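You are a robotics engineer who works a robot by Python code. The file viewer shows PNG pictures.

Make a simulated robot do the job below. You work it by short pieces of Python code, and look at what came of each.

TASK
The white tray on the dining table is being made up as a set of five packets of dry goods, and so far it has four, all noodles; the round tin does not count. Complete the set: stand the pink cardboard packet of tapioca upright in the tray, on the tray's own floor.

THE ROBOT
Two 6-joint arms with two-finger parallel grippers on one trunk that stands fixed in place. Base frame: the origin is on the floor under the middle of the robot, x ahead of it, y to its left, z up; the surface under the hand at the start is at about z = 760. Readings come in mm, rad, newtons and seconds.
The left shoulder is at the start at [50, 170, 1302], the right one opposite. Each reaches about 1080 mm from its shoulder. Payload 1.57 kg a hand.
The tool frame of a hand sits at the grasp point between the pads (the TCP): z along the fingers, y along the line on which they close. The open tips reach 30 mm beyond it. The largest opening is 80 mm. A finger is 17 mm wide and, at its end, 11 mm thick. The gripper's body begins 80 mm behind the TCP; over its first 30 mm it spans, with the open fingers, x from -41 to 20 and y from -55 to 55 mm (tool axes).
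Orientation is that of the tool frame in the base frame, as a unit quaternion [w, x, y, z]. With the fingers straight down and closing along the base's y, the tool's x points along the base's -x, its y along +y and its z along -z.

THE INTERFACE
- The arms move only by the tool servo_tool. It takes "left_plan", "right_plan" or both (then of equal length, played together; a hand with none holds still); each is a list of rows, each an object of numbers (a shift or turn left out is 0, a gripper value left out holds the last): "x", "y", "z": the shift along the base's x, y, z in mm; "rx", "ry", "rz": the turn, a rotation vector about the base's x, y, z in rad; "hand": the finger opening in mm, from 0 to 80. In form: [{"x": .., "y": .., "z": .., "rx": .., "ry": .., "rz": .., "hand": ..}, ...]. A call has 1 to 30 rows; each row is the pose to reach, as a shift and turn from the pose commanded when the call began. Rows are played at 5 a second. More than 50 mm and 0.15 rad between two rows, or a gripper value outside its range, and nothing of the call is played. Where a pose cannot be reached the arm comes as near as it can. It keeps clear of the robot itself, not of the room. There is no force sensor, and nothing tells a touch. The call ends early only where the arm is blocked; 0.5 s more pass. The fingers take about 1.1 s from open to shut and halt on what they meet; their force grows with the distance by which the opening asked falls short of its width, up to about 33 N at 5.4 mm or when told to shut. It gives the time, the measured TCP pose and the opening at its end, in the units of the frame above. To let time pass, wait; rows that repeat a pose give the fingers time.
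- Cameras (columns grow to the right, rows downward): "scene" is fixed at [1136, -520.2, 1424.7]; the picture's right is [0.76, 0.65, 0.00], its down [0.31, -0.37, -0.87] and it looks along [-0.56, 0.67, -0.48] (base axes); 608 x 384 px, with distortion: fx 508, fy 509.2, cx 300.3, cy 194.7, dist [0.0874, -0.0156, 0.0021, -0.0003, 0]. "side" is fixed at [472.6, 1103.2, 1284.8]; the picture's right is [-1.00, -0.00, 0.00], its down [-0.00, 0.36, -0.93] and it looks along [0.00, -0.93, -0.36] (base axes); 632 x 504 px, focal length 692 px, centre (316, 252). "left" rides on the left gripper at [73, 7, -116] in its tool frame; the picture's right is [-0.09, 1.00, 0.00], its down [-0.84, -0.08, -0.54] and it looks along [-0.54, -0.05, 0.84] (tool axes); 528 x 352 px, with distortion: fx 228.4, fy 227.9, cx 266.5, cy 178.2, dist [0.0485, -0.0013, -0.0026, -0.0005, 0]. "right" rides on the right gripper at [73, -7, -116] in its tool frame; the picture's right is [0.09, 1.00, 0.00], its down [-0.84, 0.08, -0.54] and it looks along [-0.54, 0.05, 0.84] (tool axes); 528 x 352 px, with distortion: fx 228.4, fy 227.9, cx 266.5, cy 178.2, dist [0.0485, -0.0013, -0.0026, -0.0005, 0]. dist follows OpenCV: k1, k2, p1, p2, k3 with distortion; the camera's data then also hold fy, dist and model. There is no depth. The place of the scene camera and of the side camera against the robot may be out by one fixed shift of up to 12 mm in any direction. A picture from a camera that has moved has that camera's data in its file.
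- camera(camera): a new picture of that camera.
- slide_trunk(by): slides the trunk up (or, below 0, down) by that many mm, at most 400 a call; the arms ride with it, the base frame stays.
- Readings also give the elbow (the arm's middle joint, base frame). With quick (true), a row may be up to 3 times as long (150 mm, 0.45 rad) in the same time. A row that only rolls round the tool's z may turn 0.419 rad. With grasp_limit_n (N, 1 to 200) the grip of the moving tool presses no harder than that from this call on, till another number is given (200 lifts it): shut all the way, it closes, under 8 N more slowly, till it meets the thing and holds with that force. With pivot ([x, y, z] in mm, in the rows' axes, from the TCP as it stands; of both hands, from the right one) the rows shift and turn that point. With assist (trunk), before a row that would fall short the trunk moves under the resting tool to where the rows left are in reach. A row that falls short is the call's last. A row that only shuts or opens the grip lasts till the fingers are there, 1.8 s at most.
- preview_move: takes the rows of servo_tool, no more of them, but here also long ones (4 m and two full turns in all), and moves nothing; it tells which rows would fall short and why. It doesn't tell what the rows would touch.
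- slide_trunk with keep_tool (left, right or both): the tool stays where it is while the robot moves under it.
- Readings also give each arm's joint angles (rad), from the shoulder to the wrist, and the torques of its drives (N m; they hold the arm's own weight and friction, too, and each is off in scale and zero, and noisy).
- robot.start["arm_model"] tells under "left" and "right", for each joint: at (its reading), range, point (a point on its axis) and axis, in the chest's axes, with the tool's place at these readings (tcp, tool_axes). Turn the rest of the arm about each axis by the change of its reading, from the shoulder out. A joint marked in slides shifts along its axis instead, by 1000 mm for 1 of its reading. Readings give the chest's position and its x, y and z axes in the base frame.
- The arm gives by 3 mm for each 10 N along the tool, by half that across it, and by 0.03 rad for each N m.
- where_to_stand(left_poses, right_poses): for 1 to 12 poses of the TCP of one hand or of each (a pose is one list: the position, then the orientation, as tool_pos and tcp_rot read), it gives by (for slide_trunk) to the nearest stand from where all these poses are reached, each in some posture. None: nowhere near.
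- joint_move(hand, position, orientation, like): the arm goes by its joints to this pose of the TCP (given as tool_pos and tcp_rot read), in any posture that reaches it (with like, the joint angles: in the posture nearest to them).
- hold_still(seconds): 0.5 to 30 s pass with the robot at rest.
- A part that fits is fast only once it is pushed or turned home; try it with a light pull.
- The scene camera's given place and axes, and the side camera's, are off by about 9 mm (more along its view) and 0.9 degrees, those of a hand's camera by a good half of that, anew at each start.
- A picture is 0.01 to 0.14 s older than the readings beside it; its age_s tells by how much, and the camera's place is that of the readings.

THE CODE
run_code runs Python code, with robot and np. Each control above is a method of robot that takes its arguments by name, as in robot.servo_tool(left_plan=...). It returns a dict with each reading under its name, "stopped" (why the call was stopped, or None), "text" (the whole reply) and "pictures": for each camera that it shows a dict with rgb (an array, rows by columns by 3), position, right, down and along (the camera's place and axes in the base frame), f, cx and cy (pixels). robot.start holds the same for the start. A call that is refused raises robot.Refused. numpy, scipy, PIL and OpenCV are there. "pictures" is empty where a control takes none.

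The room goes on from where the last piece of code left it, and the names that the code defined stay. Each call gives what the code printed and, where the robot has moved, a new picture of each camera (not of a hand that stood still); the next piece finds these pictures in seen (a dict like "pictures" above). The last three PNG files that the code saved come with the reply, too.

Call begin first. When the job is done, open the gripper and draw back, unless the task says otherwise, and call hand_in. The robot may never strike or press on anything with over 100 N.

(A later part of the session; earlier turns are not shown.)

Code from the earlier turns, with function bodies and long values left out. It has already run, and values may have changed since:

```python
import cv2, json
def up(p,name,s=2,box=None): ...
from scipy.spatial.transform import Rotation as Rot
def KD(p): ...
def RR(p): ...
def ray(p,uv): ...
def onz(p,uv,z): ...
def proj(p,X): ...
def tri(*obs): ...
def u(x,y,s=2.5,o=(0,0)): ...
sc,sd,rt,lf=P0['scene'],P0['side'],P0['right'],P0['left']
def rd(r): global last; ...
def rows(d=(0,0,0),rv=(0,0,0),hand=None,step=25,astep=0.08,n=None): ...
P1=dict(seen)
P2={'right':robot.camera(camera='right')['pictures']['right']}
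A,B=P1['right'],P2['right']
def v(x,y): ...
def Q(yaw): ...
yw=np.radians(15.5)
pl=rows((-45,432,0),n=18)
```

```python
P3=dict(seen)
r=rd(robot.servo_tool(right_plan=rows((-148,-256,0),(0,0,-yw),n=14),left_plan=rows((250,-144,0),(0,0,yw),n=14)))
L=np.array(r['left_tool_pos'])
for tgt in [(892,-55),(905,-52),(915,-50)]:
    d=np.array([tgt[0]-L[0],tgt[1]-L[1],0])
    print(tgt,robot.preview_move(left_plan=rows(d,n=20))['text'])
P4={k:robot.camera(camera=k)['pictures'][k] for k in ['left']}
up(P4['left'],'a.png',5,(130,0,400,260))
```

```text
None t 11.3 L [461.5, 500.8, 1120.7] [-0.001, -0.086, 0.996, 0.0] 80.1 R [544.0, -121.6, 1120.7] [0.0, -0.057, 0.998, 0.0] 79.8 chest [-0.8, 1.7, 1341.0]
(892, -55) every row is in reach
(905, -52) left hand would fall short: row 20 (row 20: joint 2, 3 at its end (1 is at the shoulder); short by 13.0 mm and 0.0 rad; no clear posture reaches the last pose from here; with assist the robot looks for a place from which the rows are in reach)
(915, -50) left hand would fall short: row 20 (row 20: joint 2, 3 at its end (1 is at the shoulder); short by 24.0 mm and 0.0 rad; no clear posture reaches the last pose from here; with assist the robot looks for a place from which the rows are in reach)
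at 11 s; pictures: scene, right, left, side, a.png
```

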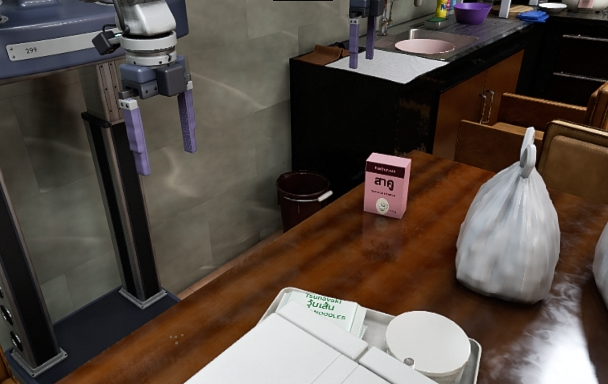

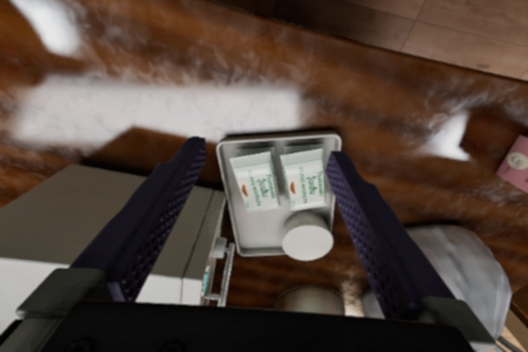

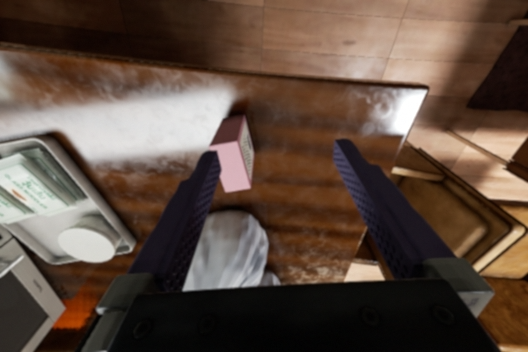

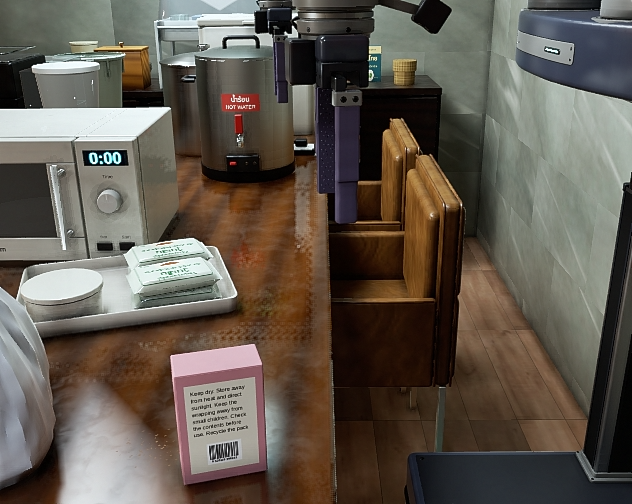

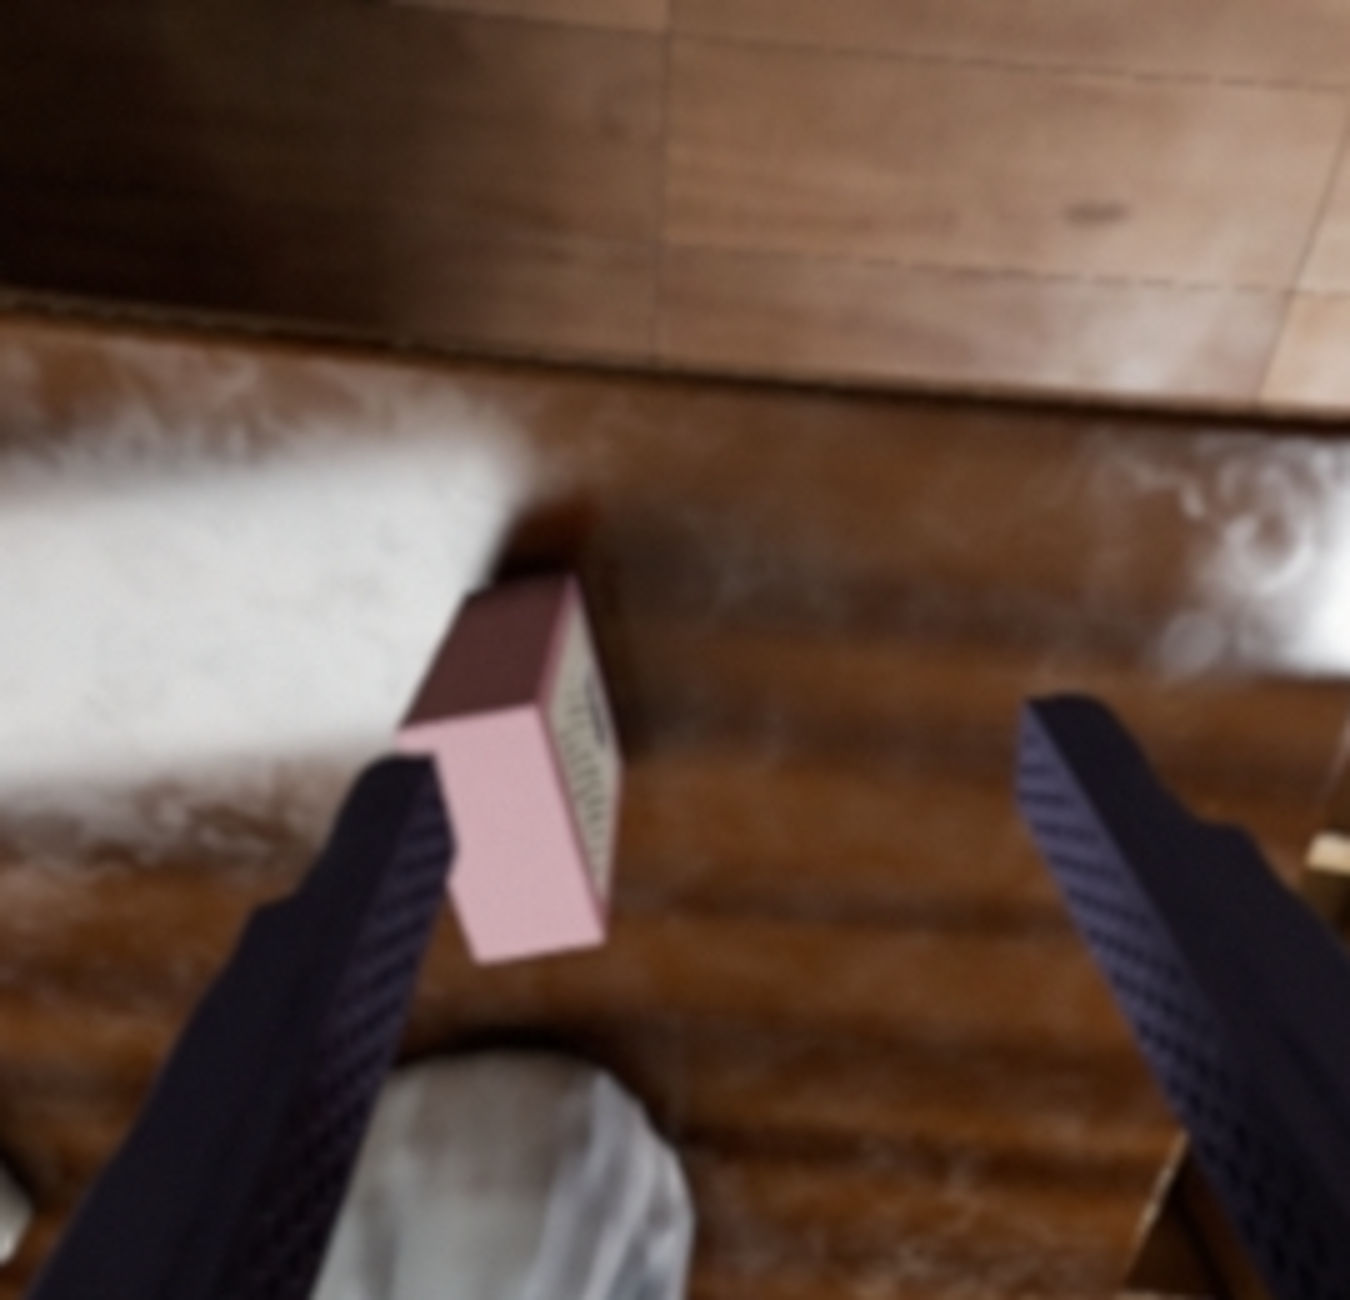

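```python
print(r['text'])
print(robot.preview_move(right_plan=rows((-64,-108,0),(0,0,-0.115)))['text'])
```

```text
time_s: 11.3
left_tool_pos: [461.5, 500.8, 1120.7]
left_tcp_rot: [-0.001, -0.086, 0.996, 0.0]
left_gripper_width: 80.1
left_joint angles: [0.677, 0.0, 0.068, 0.059, 0.0, -1.573, -0.503]
left_joint torques: [0.49, 0.03, 0.09, 0.29, -0.03, -0.01, 0.01]
left_elbow: [382.9, 437.4, 1343.1]
right_tool_pos: [544.0, -121.6, 1120.7]
right_tcp_rot: [0.0, -0.057, 0.998, 0.0]
right_gripper_width: 79.8
right_joint angles: [-0.096, 0.0, 0.047, 0.049, 0.0, -1.571, -0.016]
right_joint torques: [0.09, -0.04, 0.1, -0.14, -0.02, 0.0, 0.02]
right_elbow: [442.1, -134.2, 1340.8]
right hand out of reach, approached as far as the arm can: row 9 (row 9: the arm can't take that pose from this posture; short by 21.0 mm and 0.017 rad)
left joints allow a turn about the tool's z of: [2.443, -3.491]
right joints allow a turn about the tool's z of: [2.967, -2.967]
trunk travel left (down, up): [-847.0, 123.0]
chest position: [-0.8, 1.7, 1341.0]
chest axes: [[1.0, -0.0001, -0.0002], [0.0001, 1.0, -0.0005], [0.0002, 0.0005, 1.0]]
every row is in reach
at 11 s; pictures: scene, side
```

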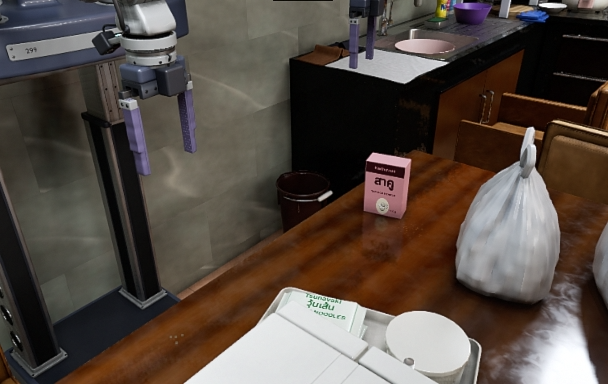

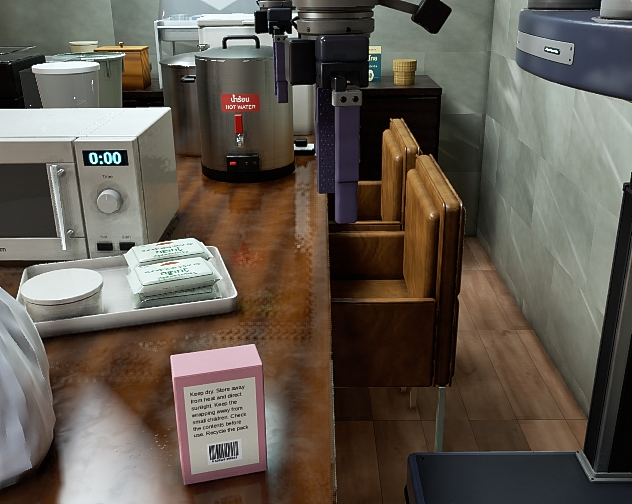

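```python
def Rq(q): return Rot.from_quat([q[1],q[2],q[3],q[0]])
def mv(side,d=(0,0,0),rv=(0,0,0),hand=None,step=25,astep=0.08,n=None,**kw):
    pl={side+'_plan':rows(d,rv,hand,step,astep,n)}
    t=robot.preview_move(**pl)['text']
    if 'every row is in reach' not in t:
        print('NOT MOVED',t);return None
    r=rd(robot.servo_tool(**pl,**kw))
    for l in r['text'].split('\n'):
        if 'reach' in l or 'block' in l or 'short' in l: print('!!',l)
    return r
mv('right',(-64,-108,0),(0,0,-0.115))
mv('left',(90,-50,0),(0,0,yw-0.173))
P5={k:robot.camera(camera=k)['pictures'][k] for k in ['left']}
up(P5['left'],'a.png',5,(130,0,400,260))
```

```text
None t 13.0 L [461.2, 500.6, 1120.9] [-0.001, -0.086, 0.996, 0.0] 80.1 R [477.9, -229.1, 1121.6] [-0.002, 0.0, 1.0, 0.001] 79.8 chest [0.7, 0.1, 1340.5]
None t 14.4 L [551.8, 450.3, 1120.8] [0.001, -0.137, 0.991, 0.001] 80.1 R [480.5, -228.6, 1122.0] [-0.003, 0.0, 1.0, 0.0] 79.8 chest [1.0, 0.1, 1340.3]
at 14 s; pictures: scene, right, left, side, a.png
```

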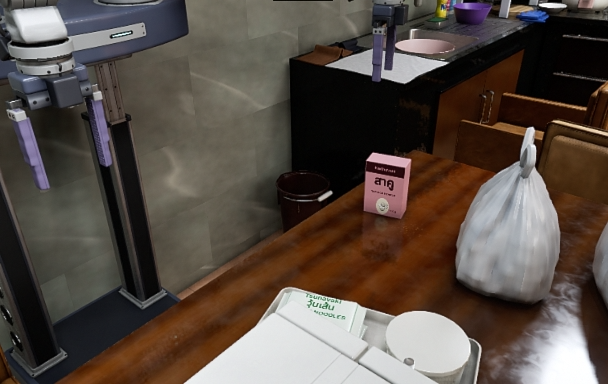

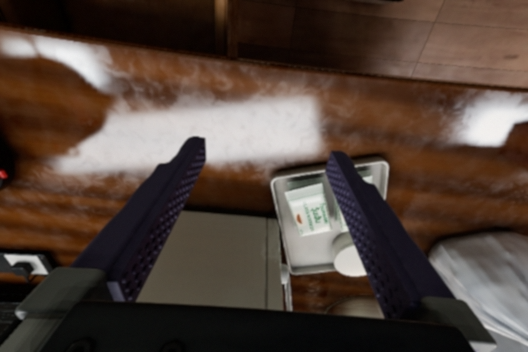

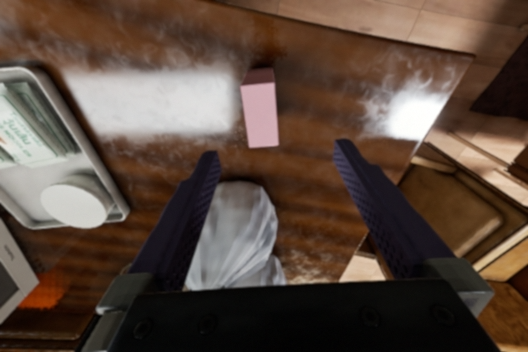

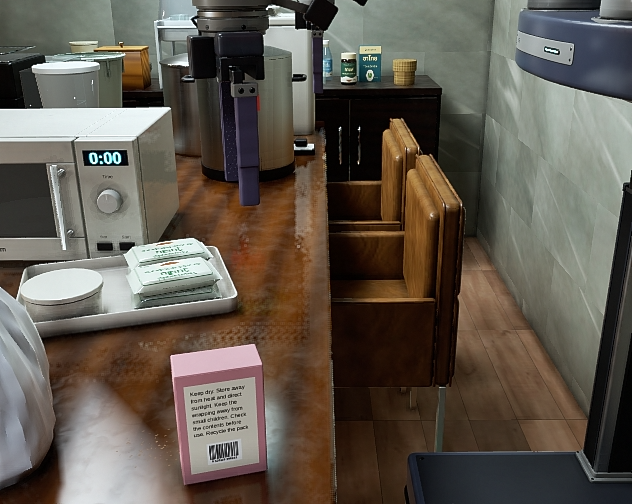

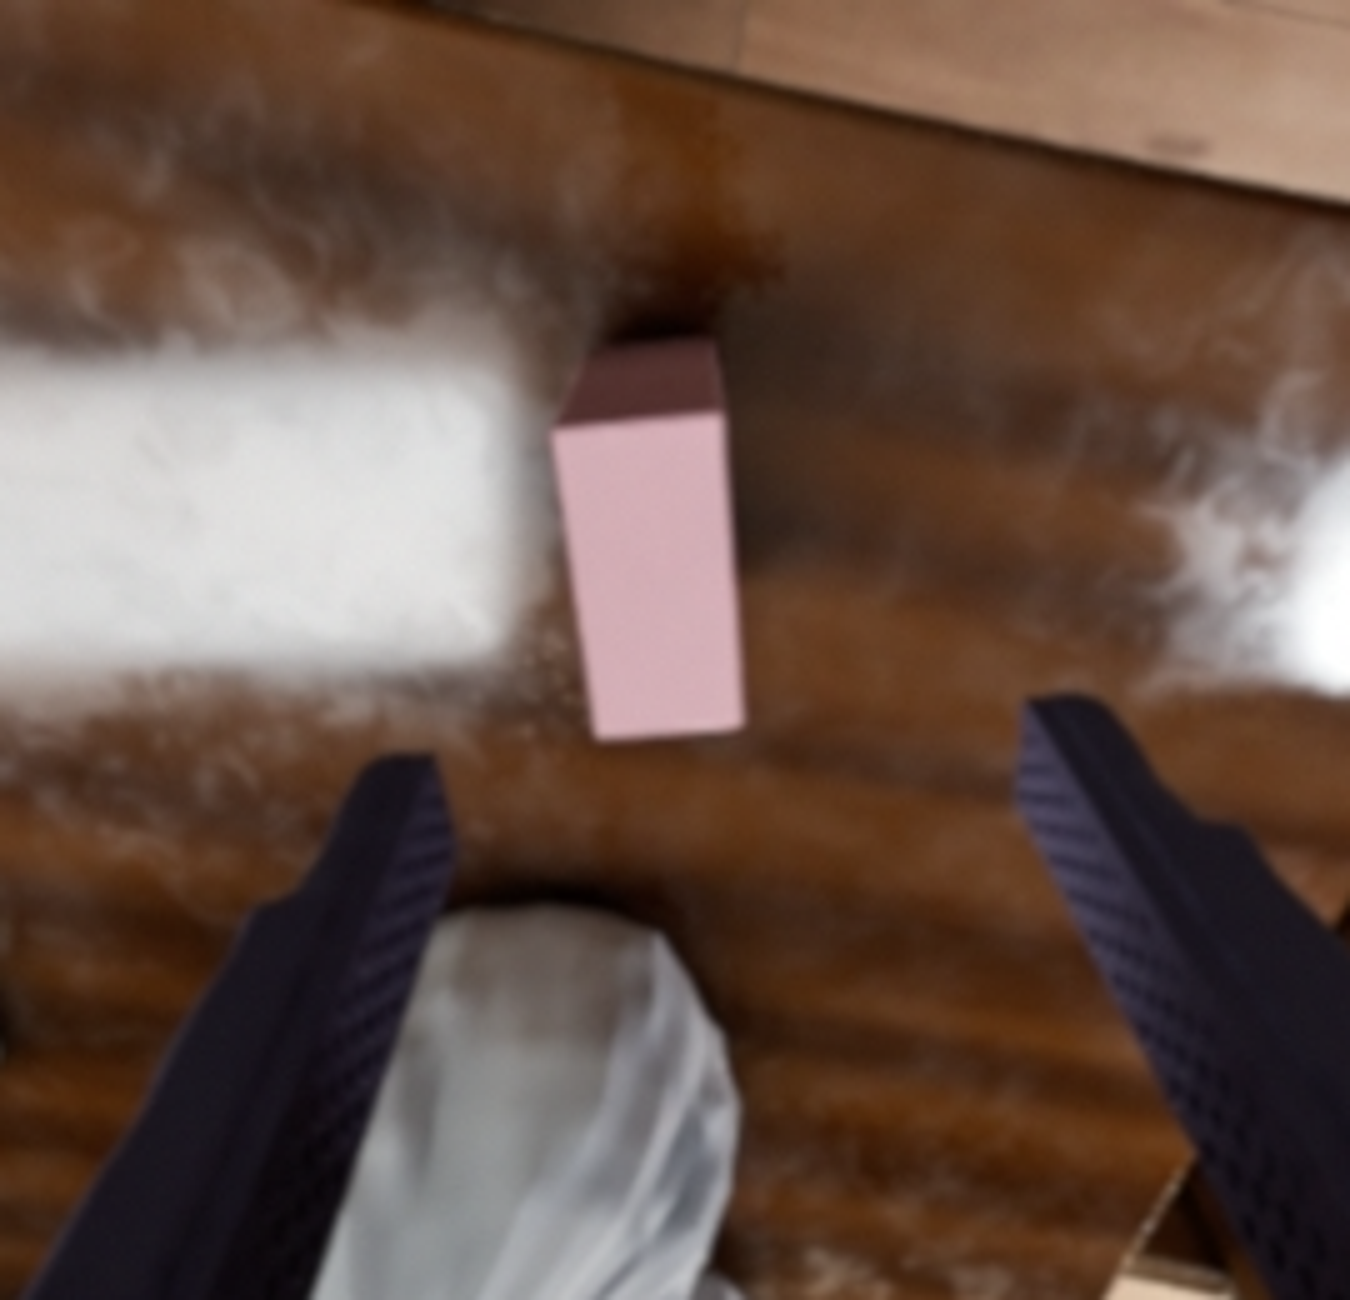

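```python
C,D=P4['left'],P5['left']
cs=[tri((C,v(396,733)),(D,v(552,432))),tri((C,v(538,705)),(D,v(723,411)),(lf,u(628,712,3))),tri((C,v(606,943)),(D,v(746,727)),(lf,u(690,803,3))),tri((C,v(478,965)),(D,v(596,742)),(lf,u(627,817,3)))]
for c in cs:print(c)
print('bottom',tri((C,v(575,574)),(D,v(713,339)),(lf,u(661,583,3))),tri((C,v(466,596)),(D,v(590,351))))
for z in (900,905,910):
    c=np.array([onz(D,v(*q),z) for q in [(552,432),(723,411),(746,727),(596,742)]])
    e=(c[2]+c[3]-c[0]-c[1])/2
    print(z,c.mean(0),np.linalg.norm(e),np.degrees(np.arctan2(e[1],e[0])),np.linalg.norm(c[1]-c[0]),np.linalg.norm(c[2]-c[3]))
# finger tips check
Rl=Rq(last['left_tcp_rot']);Lp=np.array(last['left_tool_pos'])
for t in [(8.5,-40,30),(8.5,40,30),(-8.5,-40,30),(-8.5,40,30)]:
    q=proj(D,Lp+Rl.apply(t))[0];print(t,(q[0]-130+.5)*5,(q[1]+.5)*5)
th=np.radians(12);bax=np.array([-np.sin(yw),np.cos(yw),0]);aax=np.array([np.cos(yw),np.sin(yw),0])
print(robot.preview_move(left_plan=rows((0,0,220*(1-np.cos(th))),-th*bax))['text'])
```

```text
(array([554. , 413.3, 895.6]), [1.2, 1.2])
(array([541.1, 460.3, 894.1]), [0.5, 2.5, 2.7])
(array([631.7, 485.5, 896.2]), [0.6, 1.2, 0.5])
(array([647.1, 438.1, 893.3]), [1.2, 1.0, 0.2])
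bottom (array([539.6, 460.1, 762.3]), [1.1, 1.9, 0.8]) (array([551.6, 415. , 764.2]), [1.3, 1.3])
900 [590.8 448.  900. ] 94.22469267020641 15.652336395574526 47.449917520408576 48.63231474719876
905 [589.2 447.8 905. ] 92.82587003555365 15.652336395574546 46.745494754369204 47.91033857814889
910 [587.5 447.6 910. ] 91.4270474009009 15.65233639557449 46.041071988329975 47.188362409098985
(8.5, -40, 30) 400.68901211780076 734.3374119136888
(8.5, 40, 30) 980.4560253103548 684.385412216896
(-8.5, -40, 30) 427.33783324970364 839.4565591437395
(-8.5, 40, 30) 974.3979029988495 794.9944994383352
every row is in reach
at 14 s; pictures: scene, side
```

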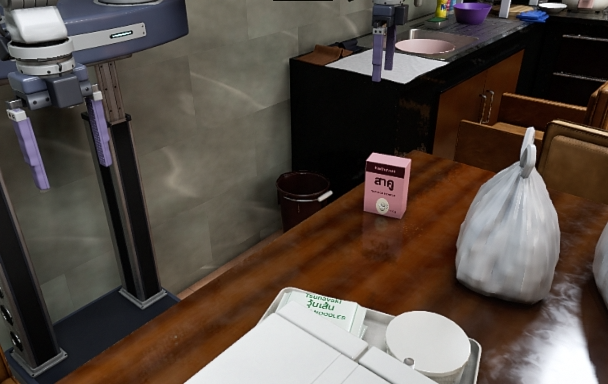

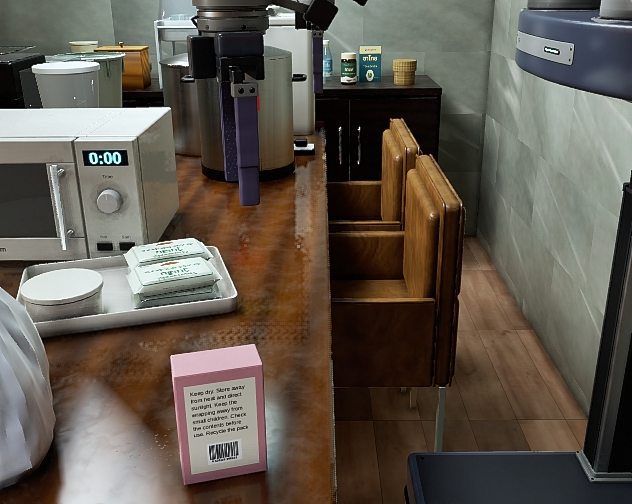

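```python
Lp=np.array(last['left_tool_pos'])
mv('left',(591-Lp[0],448-Lp[1],220*(1-np.cos(th))),-th*bax,n=5)
r=rd(robot.slide_trunk(by=-165))
P6={k:robot.camera(camera=k)['pictures'][k] for k in ['left','side','scene']}
up(P6['left'],'a.png',5,(130,0,400,260))
up(P6['side'],'b.png',4,(100,200,340,500))
up(P6['scene'],'c.png',6,(300,30,480,240))
```

```text
None t 15.9 L [590.6, 448.1, 1126.4] [0.105, -0.135, 0.985, 0.013] 80.1 R [480.6, -228.6, 1122.5] [-0.003, 0.0, 1.0, 0.0] 79.8 chest [1.1, 0.2, 1340.8]
None t 18.4 L [590.9, 447.8, 962.0] [0.105, -0.135, 0.985, 0.013] 80.1 R [478.5, -229.1, 956.6] [-0.002, 0.0, 1.0, 0.0] 79.8 chest [0.8, 0.4, 1175.6]
at 19 s; pictures: scene, right, left, side, a.png, b.png, c.png
```

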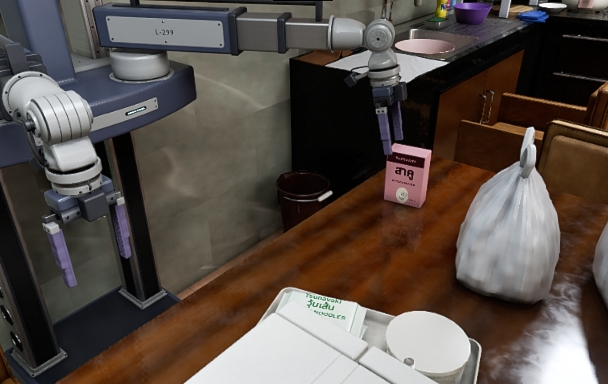

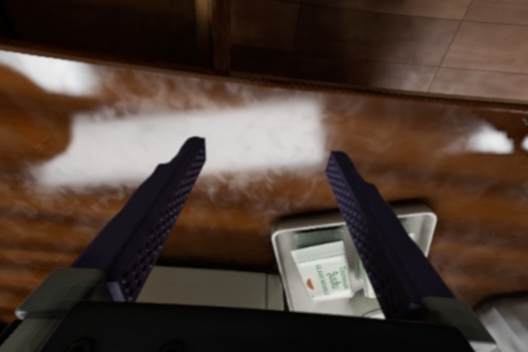

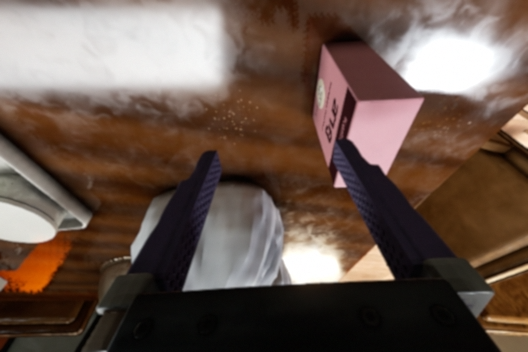

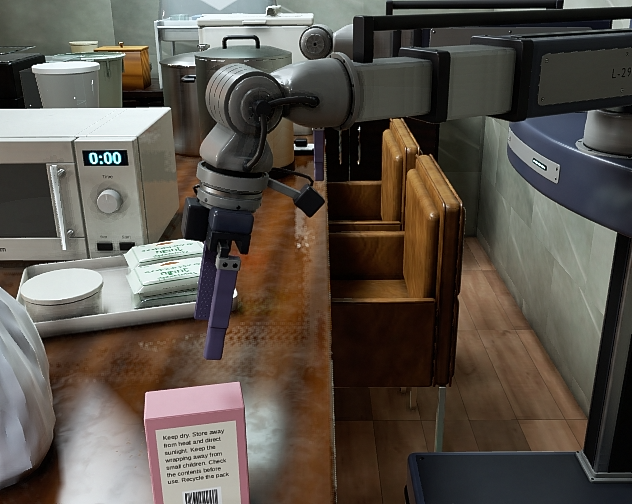

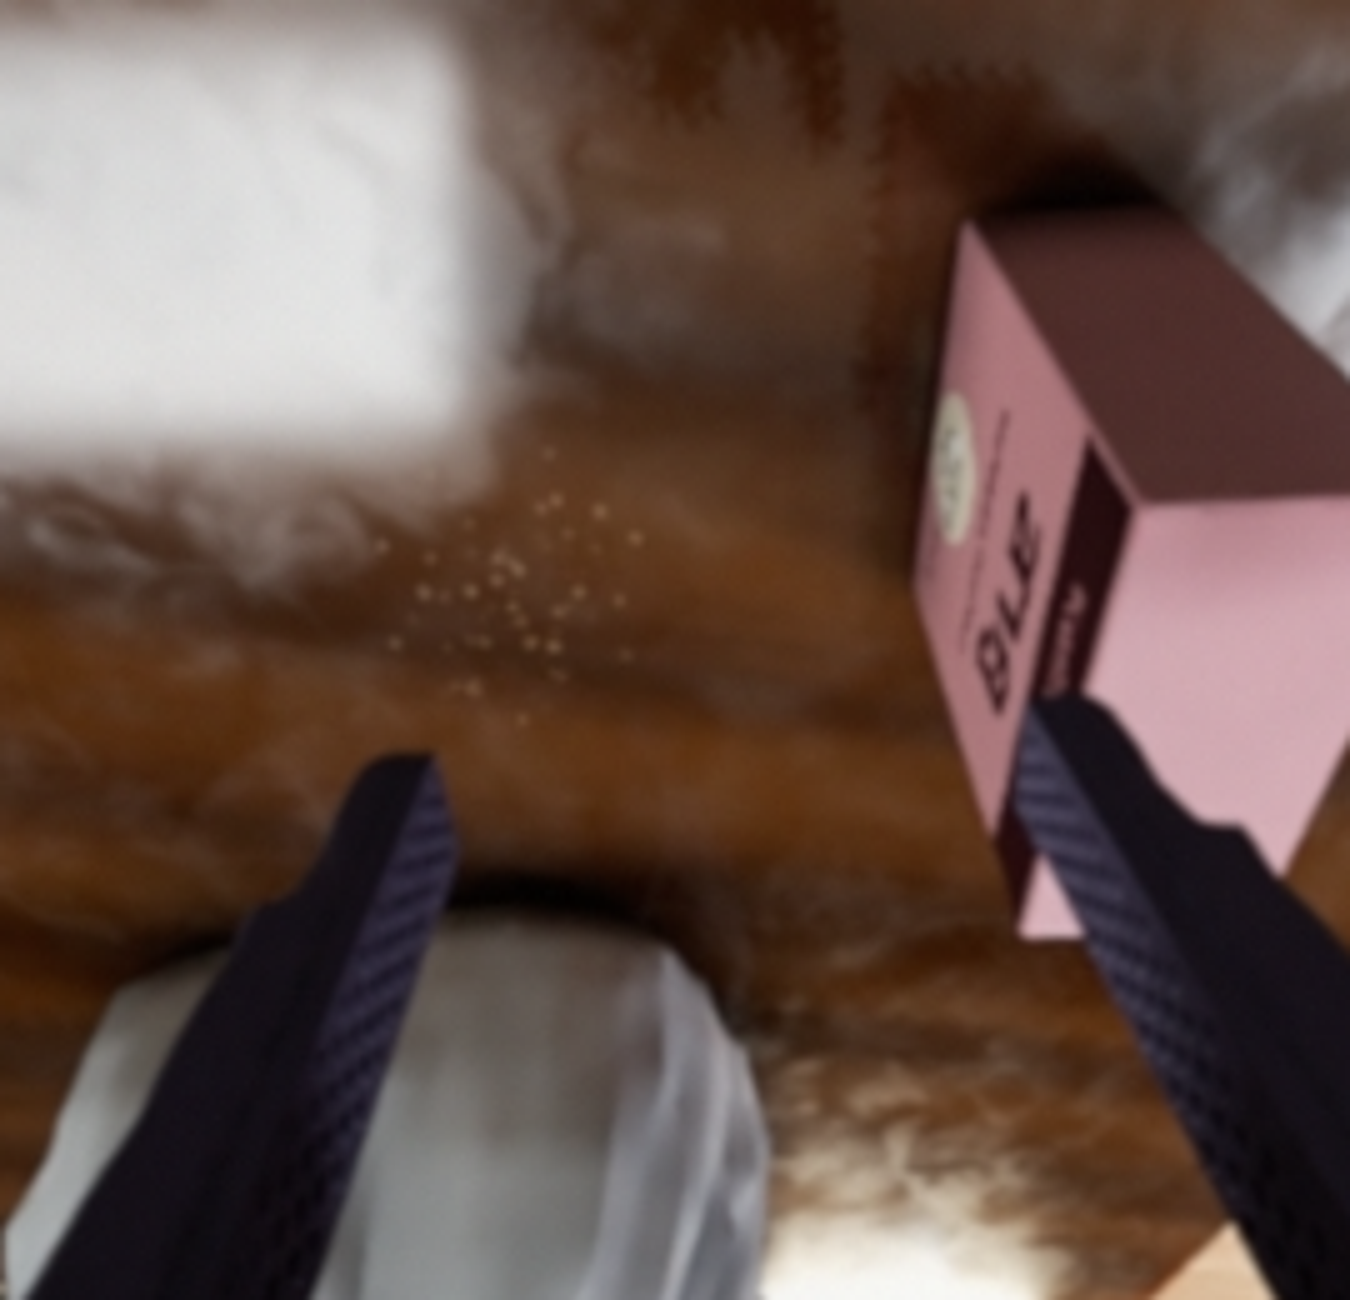

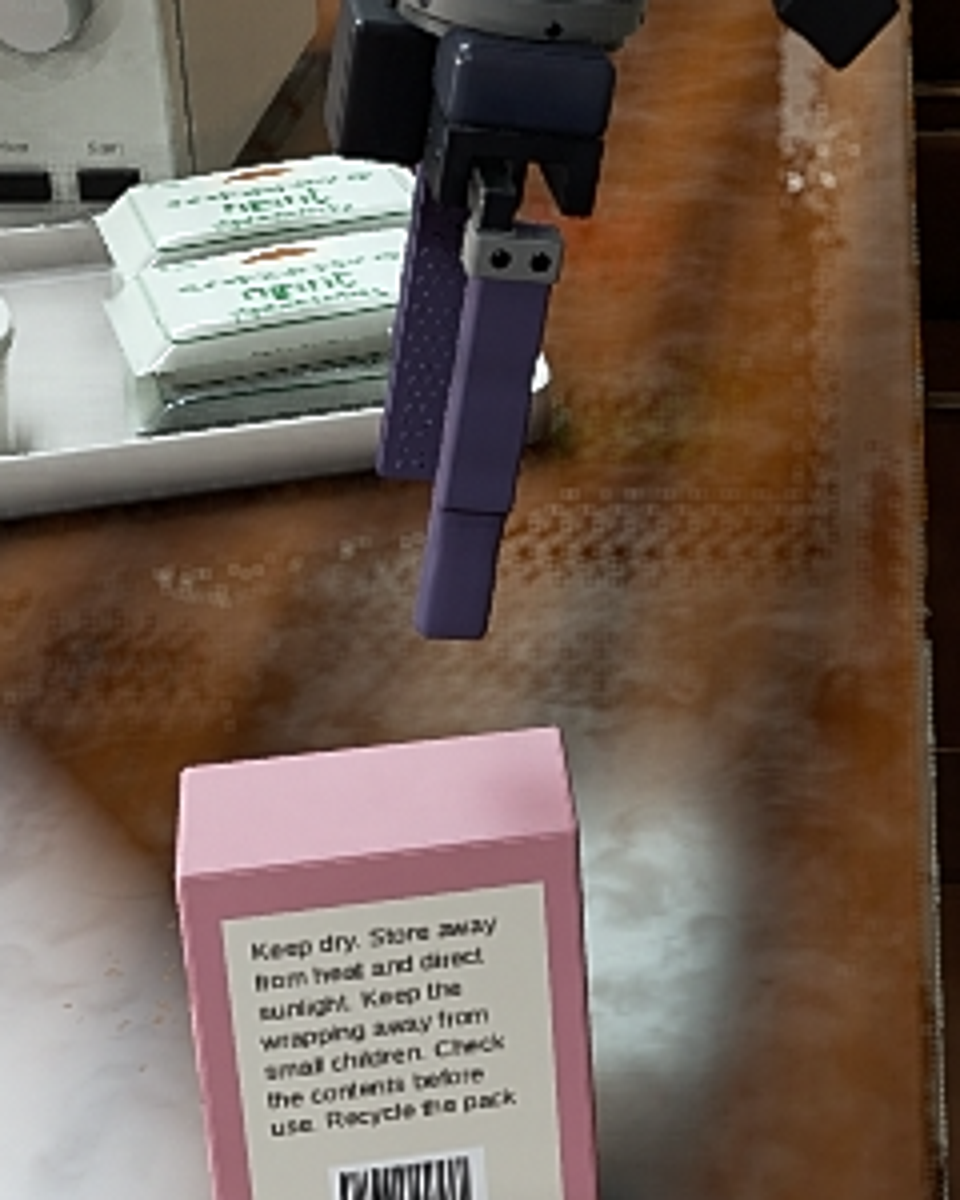

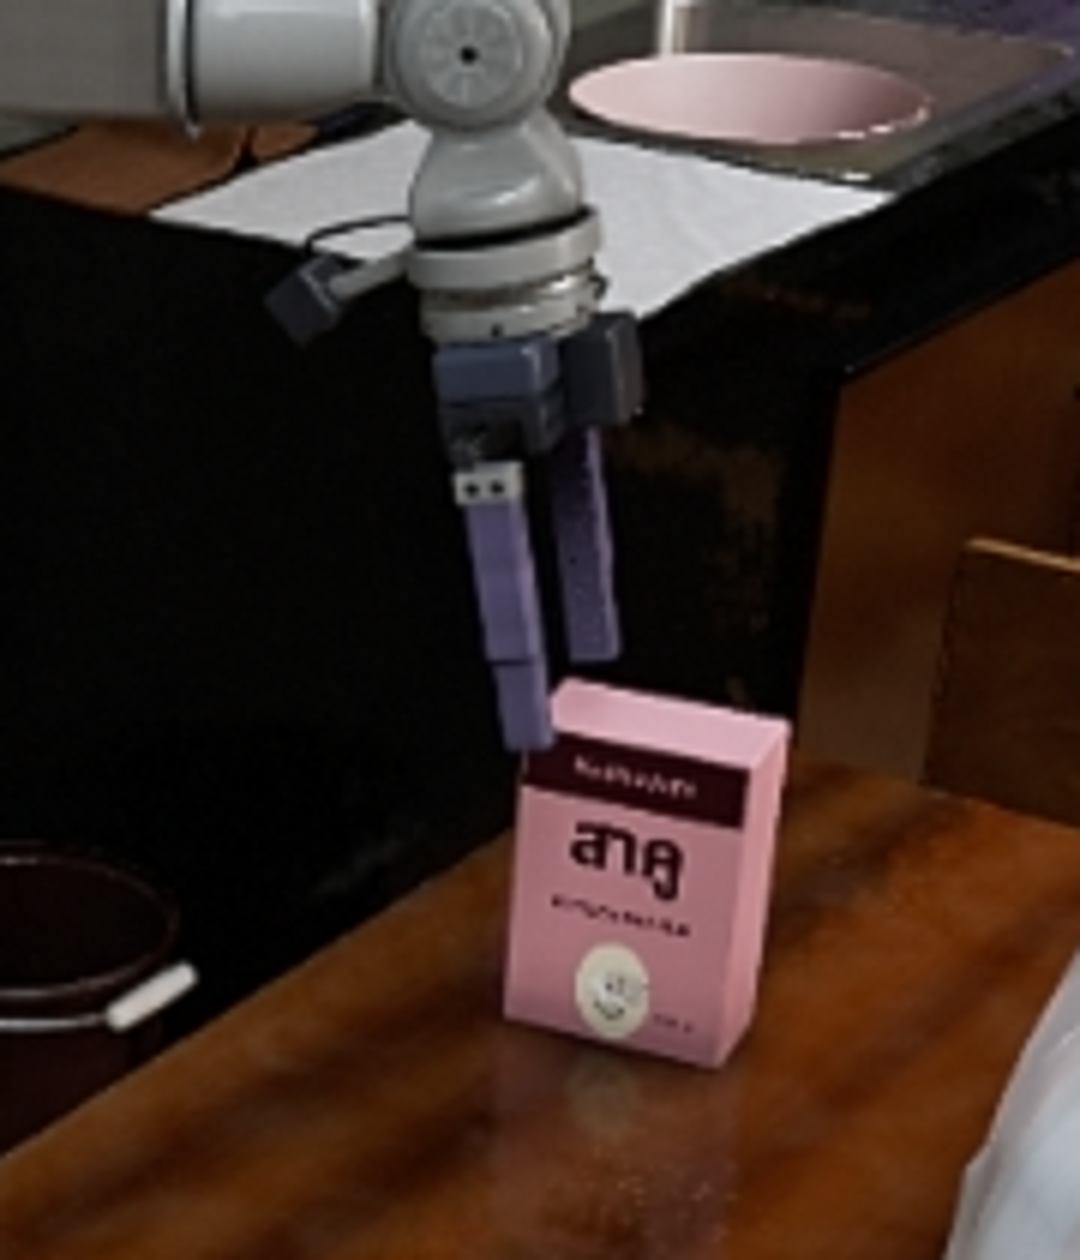

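```python
r=rd(robot.hold_still(seconds=2))
P7={k:robot.camera(camera=k)['pictures'][k] for k in ['left','side','scene']}
def pink(p):
    h=cv2.cvtColor(p['rgb'],cv2.COLOR_RGB2HSV).astype(int)
    m=((h[...,0]>155)&(h[...,1]>30)&(h[...,2]>130)).astype(np.uint8)
    n,l,st,c=cv2.connectedComponentsWithStats(m);i=1+np.argmax(st[1:,4]);return st[i],c[i]
for k in P7: print(k,pink(P6[k]),pink(P7[k]))
s4=lambda x,y:u(x,y,4,(100,200)); s6=lambda x,y:u(x,y,6,(300,30))
for a,b in [((557,727),(528,733)),((181,770),(752,765)),((178,879),(790,722)),((577,830),(567,677))]:
    print(tri((P6['side'],s4(*a)),(P6['scene'],s6(*b))))
print('tips',tri((P6['side'],s4(452,632)),(P6['scene'],s6(595,658))),tri((P6['side'],s4(412,475)),(P6['scene'],s6(528,748))))
Rl=Rq(last['left_tcp_rot']);Lp=np.array(last['left_tool_pos'])
print(Lp+Rl.apply((0,45,30)),Lp+Rl.apply((0,-45,30)))
E=P6['left']
print([onz(E,v(*q),895) for q in [(1138,503),(1020,940)]],onz(E,(424,97),895))
print([onz(E,v(*q),762) for q in [(968,222),(1165,207),(915,585)]])
```

```text
None t 20.6 L [591.1, 448.0, 961.9] [0.105, -0.135, 0.985, 0.013] 80.1 R [478.5, -229.1, 956.5] [-0.002, 0.0, 1.0, 0.0] 79.8 chest [0.8, 0.4, 1175.6]
left (array([ 347,   98,   77,   77, 3476], dtype=int32), array([381.8, 128.1])) (array([ 349,   98,   76,   78, 3483], dtype=int32), array([383.1, 128.9]))
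side (array([ 144,  382,  105,  122, 5154], dtype=int32), array([193.3, 421.7])) (array([ 134,  393,  109,  111, 5274], dtype=int32), array([185.9, 430.8]))
scene (array([ 385,  143,   47,   62, 1482], dtype=int32), array([407.9, 173.5])) (array([ 390,  141,   46,   62, 1448], dtype=int32), array([413.1, 170.6]))
(array([554.4, 500.3, 907.6]), [2.4, 2.4])
(array([643.3, 523.9, 910.5]), [1.9, 1.9])
(array([634.3, 570.4, 911. ]), [3.1, 3.1])
(array([542.9, 551.3, 912. ]), [1.1, 1.1])
tips (array([576.3, 512. , 942.3]), [1.2, 1.2]) (array([599.9, 423.4, 940.3]), [1.2, 1.2])
[585.1 493.  932.4] [609.3 406.3 932.7]
[array([563.4, 514.7, 895. ]), array([658.7, 535.1, 895. ])] [553.5 562.5 895. ]
[array([561.6, 513.4, 762. ]), array([551.6, 556.6, 762. ]), array([651.5, 531.5, 762. ])]
at 21 s; pictures: scene, side
```

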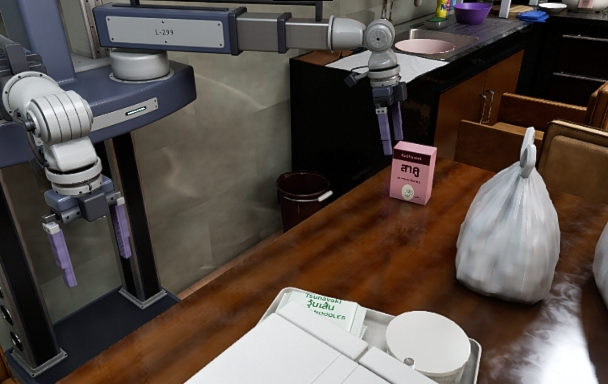

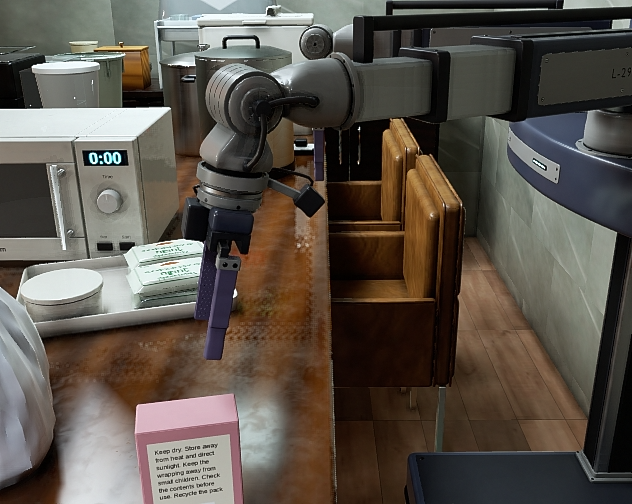

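```python
for i in range(2):
    r=robot.hold_still(seconds=2)
    P8={k:robot.camera(camera=k)['pictures'][k] for k in ['left','side','scene']}
    print(r['time_s'],[(k,pink(P8[k])[0],P8[k]['age_s']) for k in P8])
up(P8['left'],'a.png',5,(200,0,470,260))
up(P8['side'],'b.png',4,(100,200,340,500))
up(P8['scene'],'c.png',6,(300,30,480,240))
```

```text
22.6 [('left', array([ 349,   98,   76,   78, 3495], dtype=int32), 0.018), ('side', array([ 134,  393,  109,  111, 5278], dtype=int32), 0.086), ('scene', array([ 390,  141,   46,   61, 1453], dtype=int32), 0.083)]
24.6 [('left', array([ 349,   98,   77,   78, 3518], dtype=int32), 0.049), ('side', array([ 134,  393,  109,  111, 5282], dtype=int32), 0.084), ('scene', array([ 390,  141,   46,   62, 1450], dtype=int32), 0.082)]
at 25 s; pictures: scene, side, a.png, b.png, c.png
```

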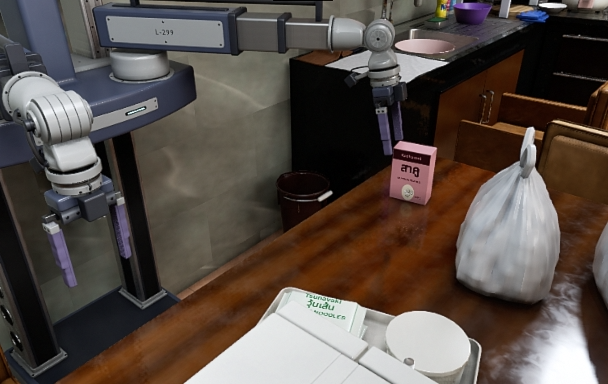

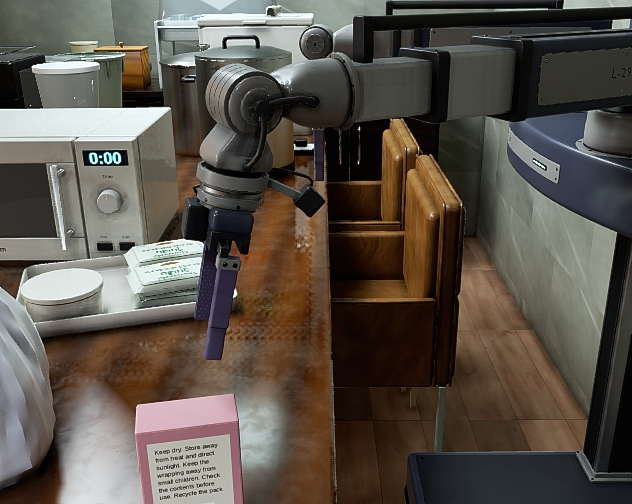

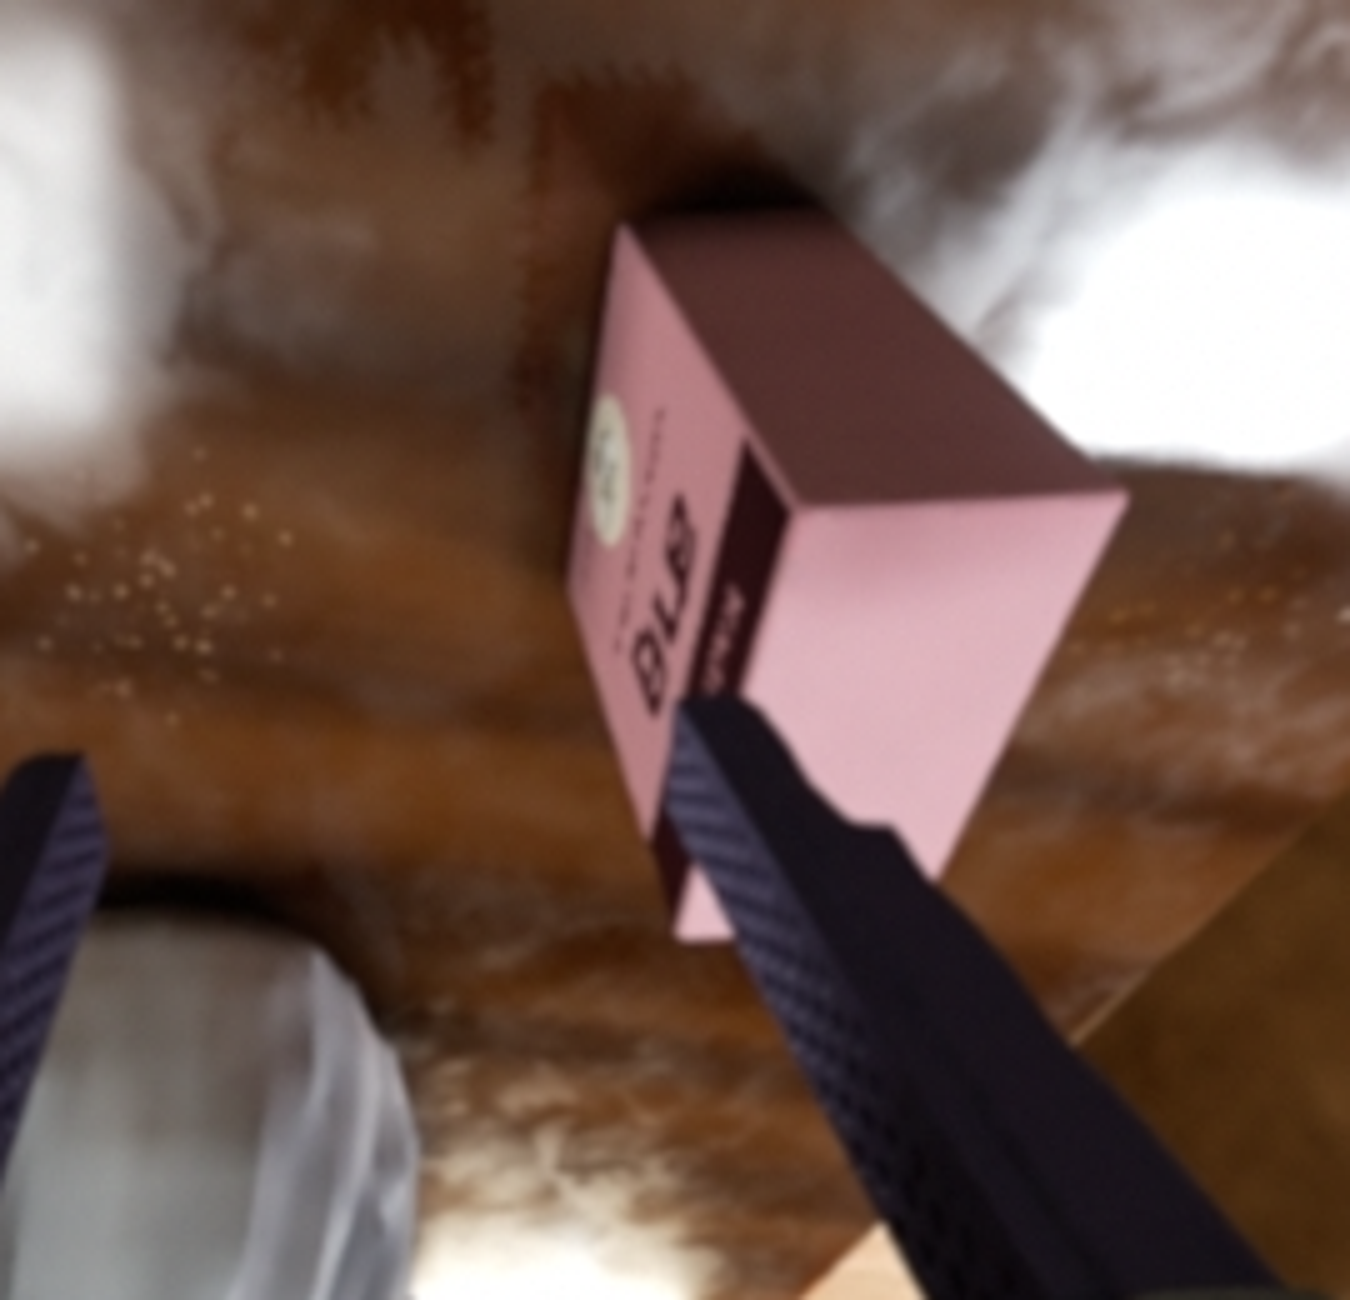

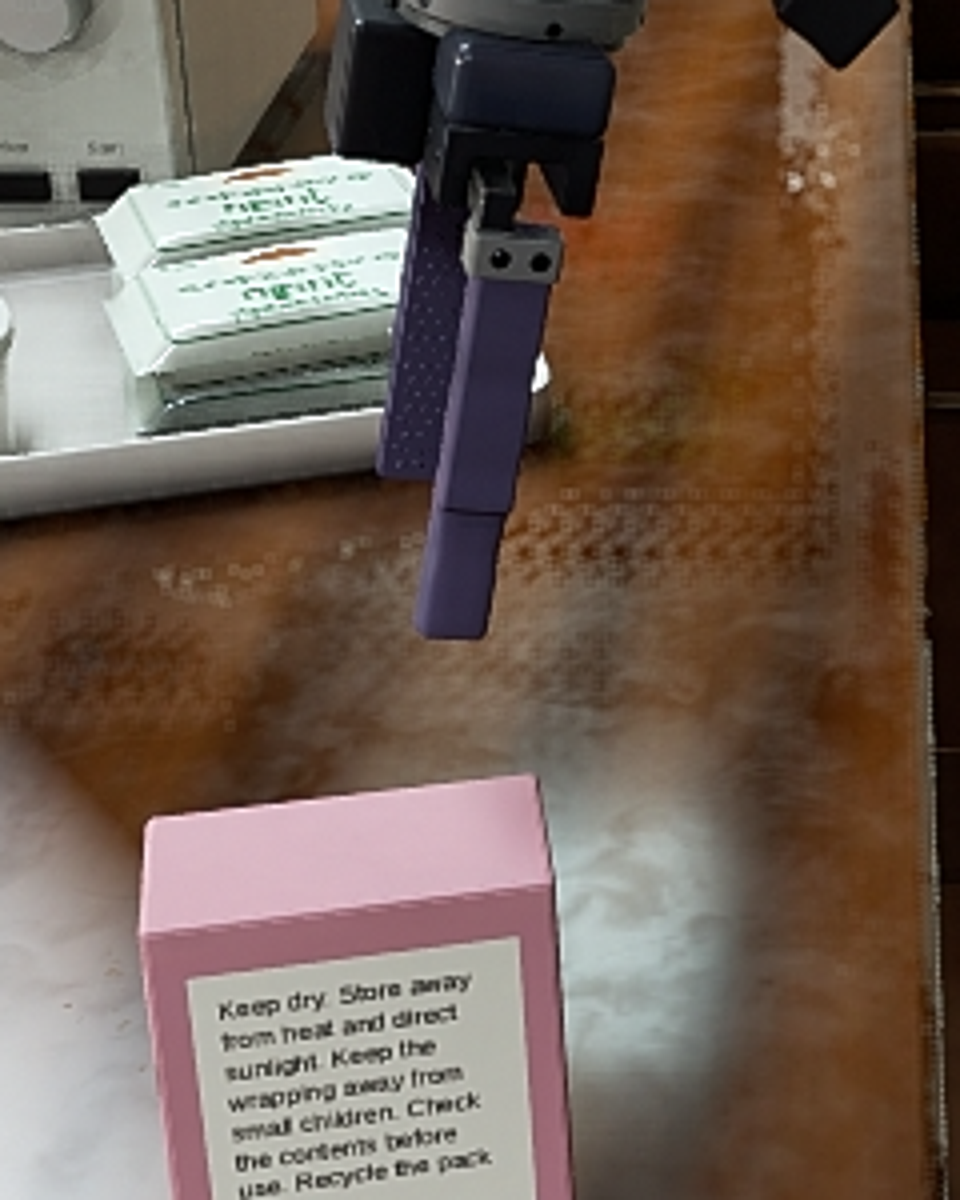

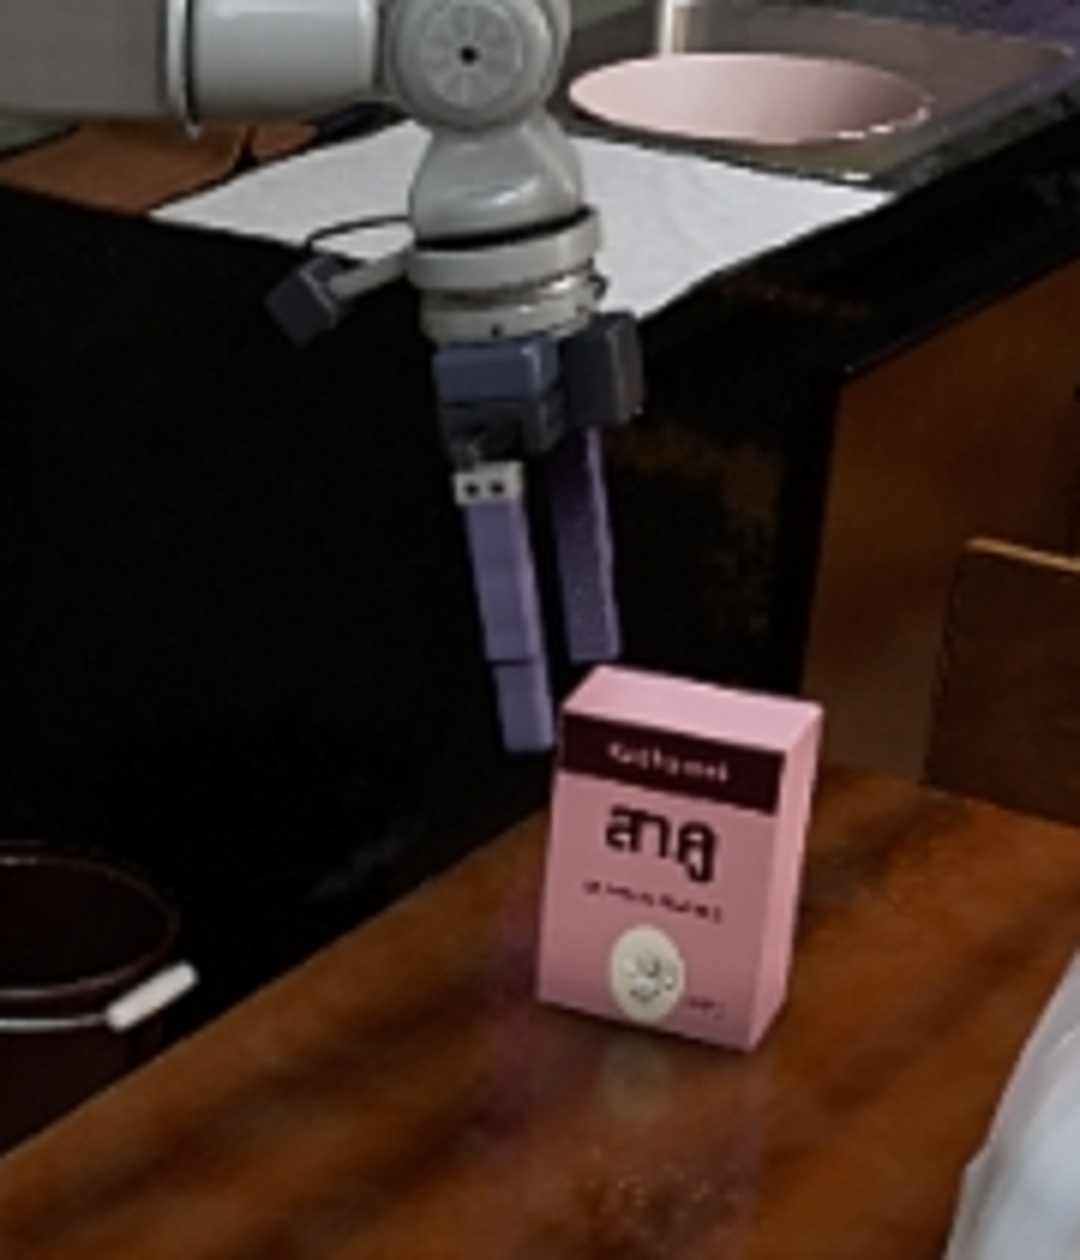

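```python
cs=[]
for a,b in [((535,774),(563,712)),((148,820),(786,752)),((141,937),(823,705)),((553,883),(602,665))]:
    c=tri((P8['side'],s4(*a)),(P8['scene'],s6(*b)));print(c);cs.append(c[0])
cs=np.array(cs);e=(cs[1]+cs[2]-cs[0]-cs[3])/2
print(cs.mean(0)-np.array([-9,18,8.5]),np.degrees(np.arctan2(e[1],e[0])))
E=P8['left'];w=lambda x,y:u(x,y,5,(200,0))
for z in (895,902):
  c=[onz(E,w(*q),z) for q in [(797,506),(1130,492),(677,941)]];print(c,(c[1]+c[2])/2,np.degrees(np.arctan2(*(c[2]-c[0])[[1,0]])))
Lp=np.array(last['left_tool_pos'])
mv('left',(603-Lp[0],543-Lp[1],0),(0,0,-0.02),step=20)
P9={k:robot.camera(camera=k)['pictures'][k] for k in ['left','side','scene']}
up(P9['left'],'a.png',5,(130,0,400,260))
up(P9['side'],'b.png',4,(100,200,340,500))
up(P9['scene'],'c.png',6,(300,30,480,240))
```

```text
(array([556.8, 524.1, 909.4]), [2.0, 2.0])
(array([646.8, 544.7, 910. ]), [2.4, 2.4])
(array([637.2, 593. , 911.7]), [3.1, 3.1])
(array([546.8, 572.5, 911.9]), [1.7, 1.7])
[605.9 540.6 902.2] 12.844710792133014
[array([563.5, 516.3, 895. ]), array([553.9, 564.2, 895. ]), array([658.7, 536.7, 895. ])] [606.3 550.5 895. ] 12.115691455243594
[array([560.6, 512.6, 902. ]), array([551.4, 558.5, 902. ]), array([651.8, 532.2, 902. ])] [601.6 545.3 902. ] 12.115691455243649
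None t 26.1 L [602.2, 543.2, 960.3] [0.105, -0.127, 0.986, 0.011] 80.1 R [478.5, -229.0, 956.6] [-0.002, 0.0, 1.0, 0.0] 79.8 chest [0.9, 0.6, 1175.6]
at 26 s; pictures: scene, left, side, a.png, b.png, c.png
```

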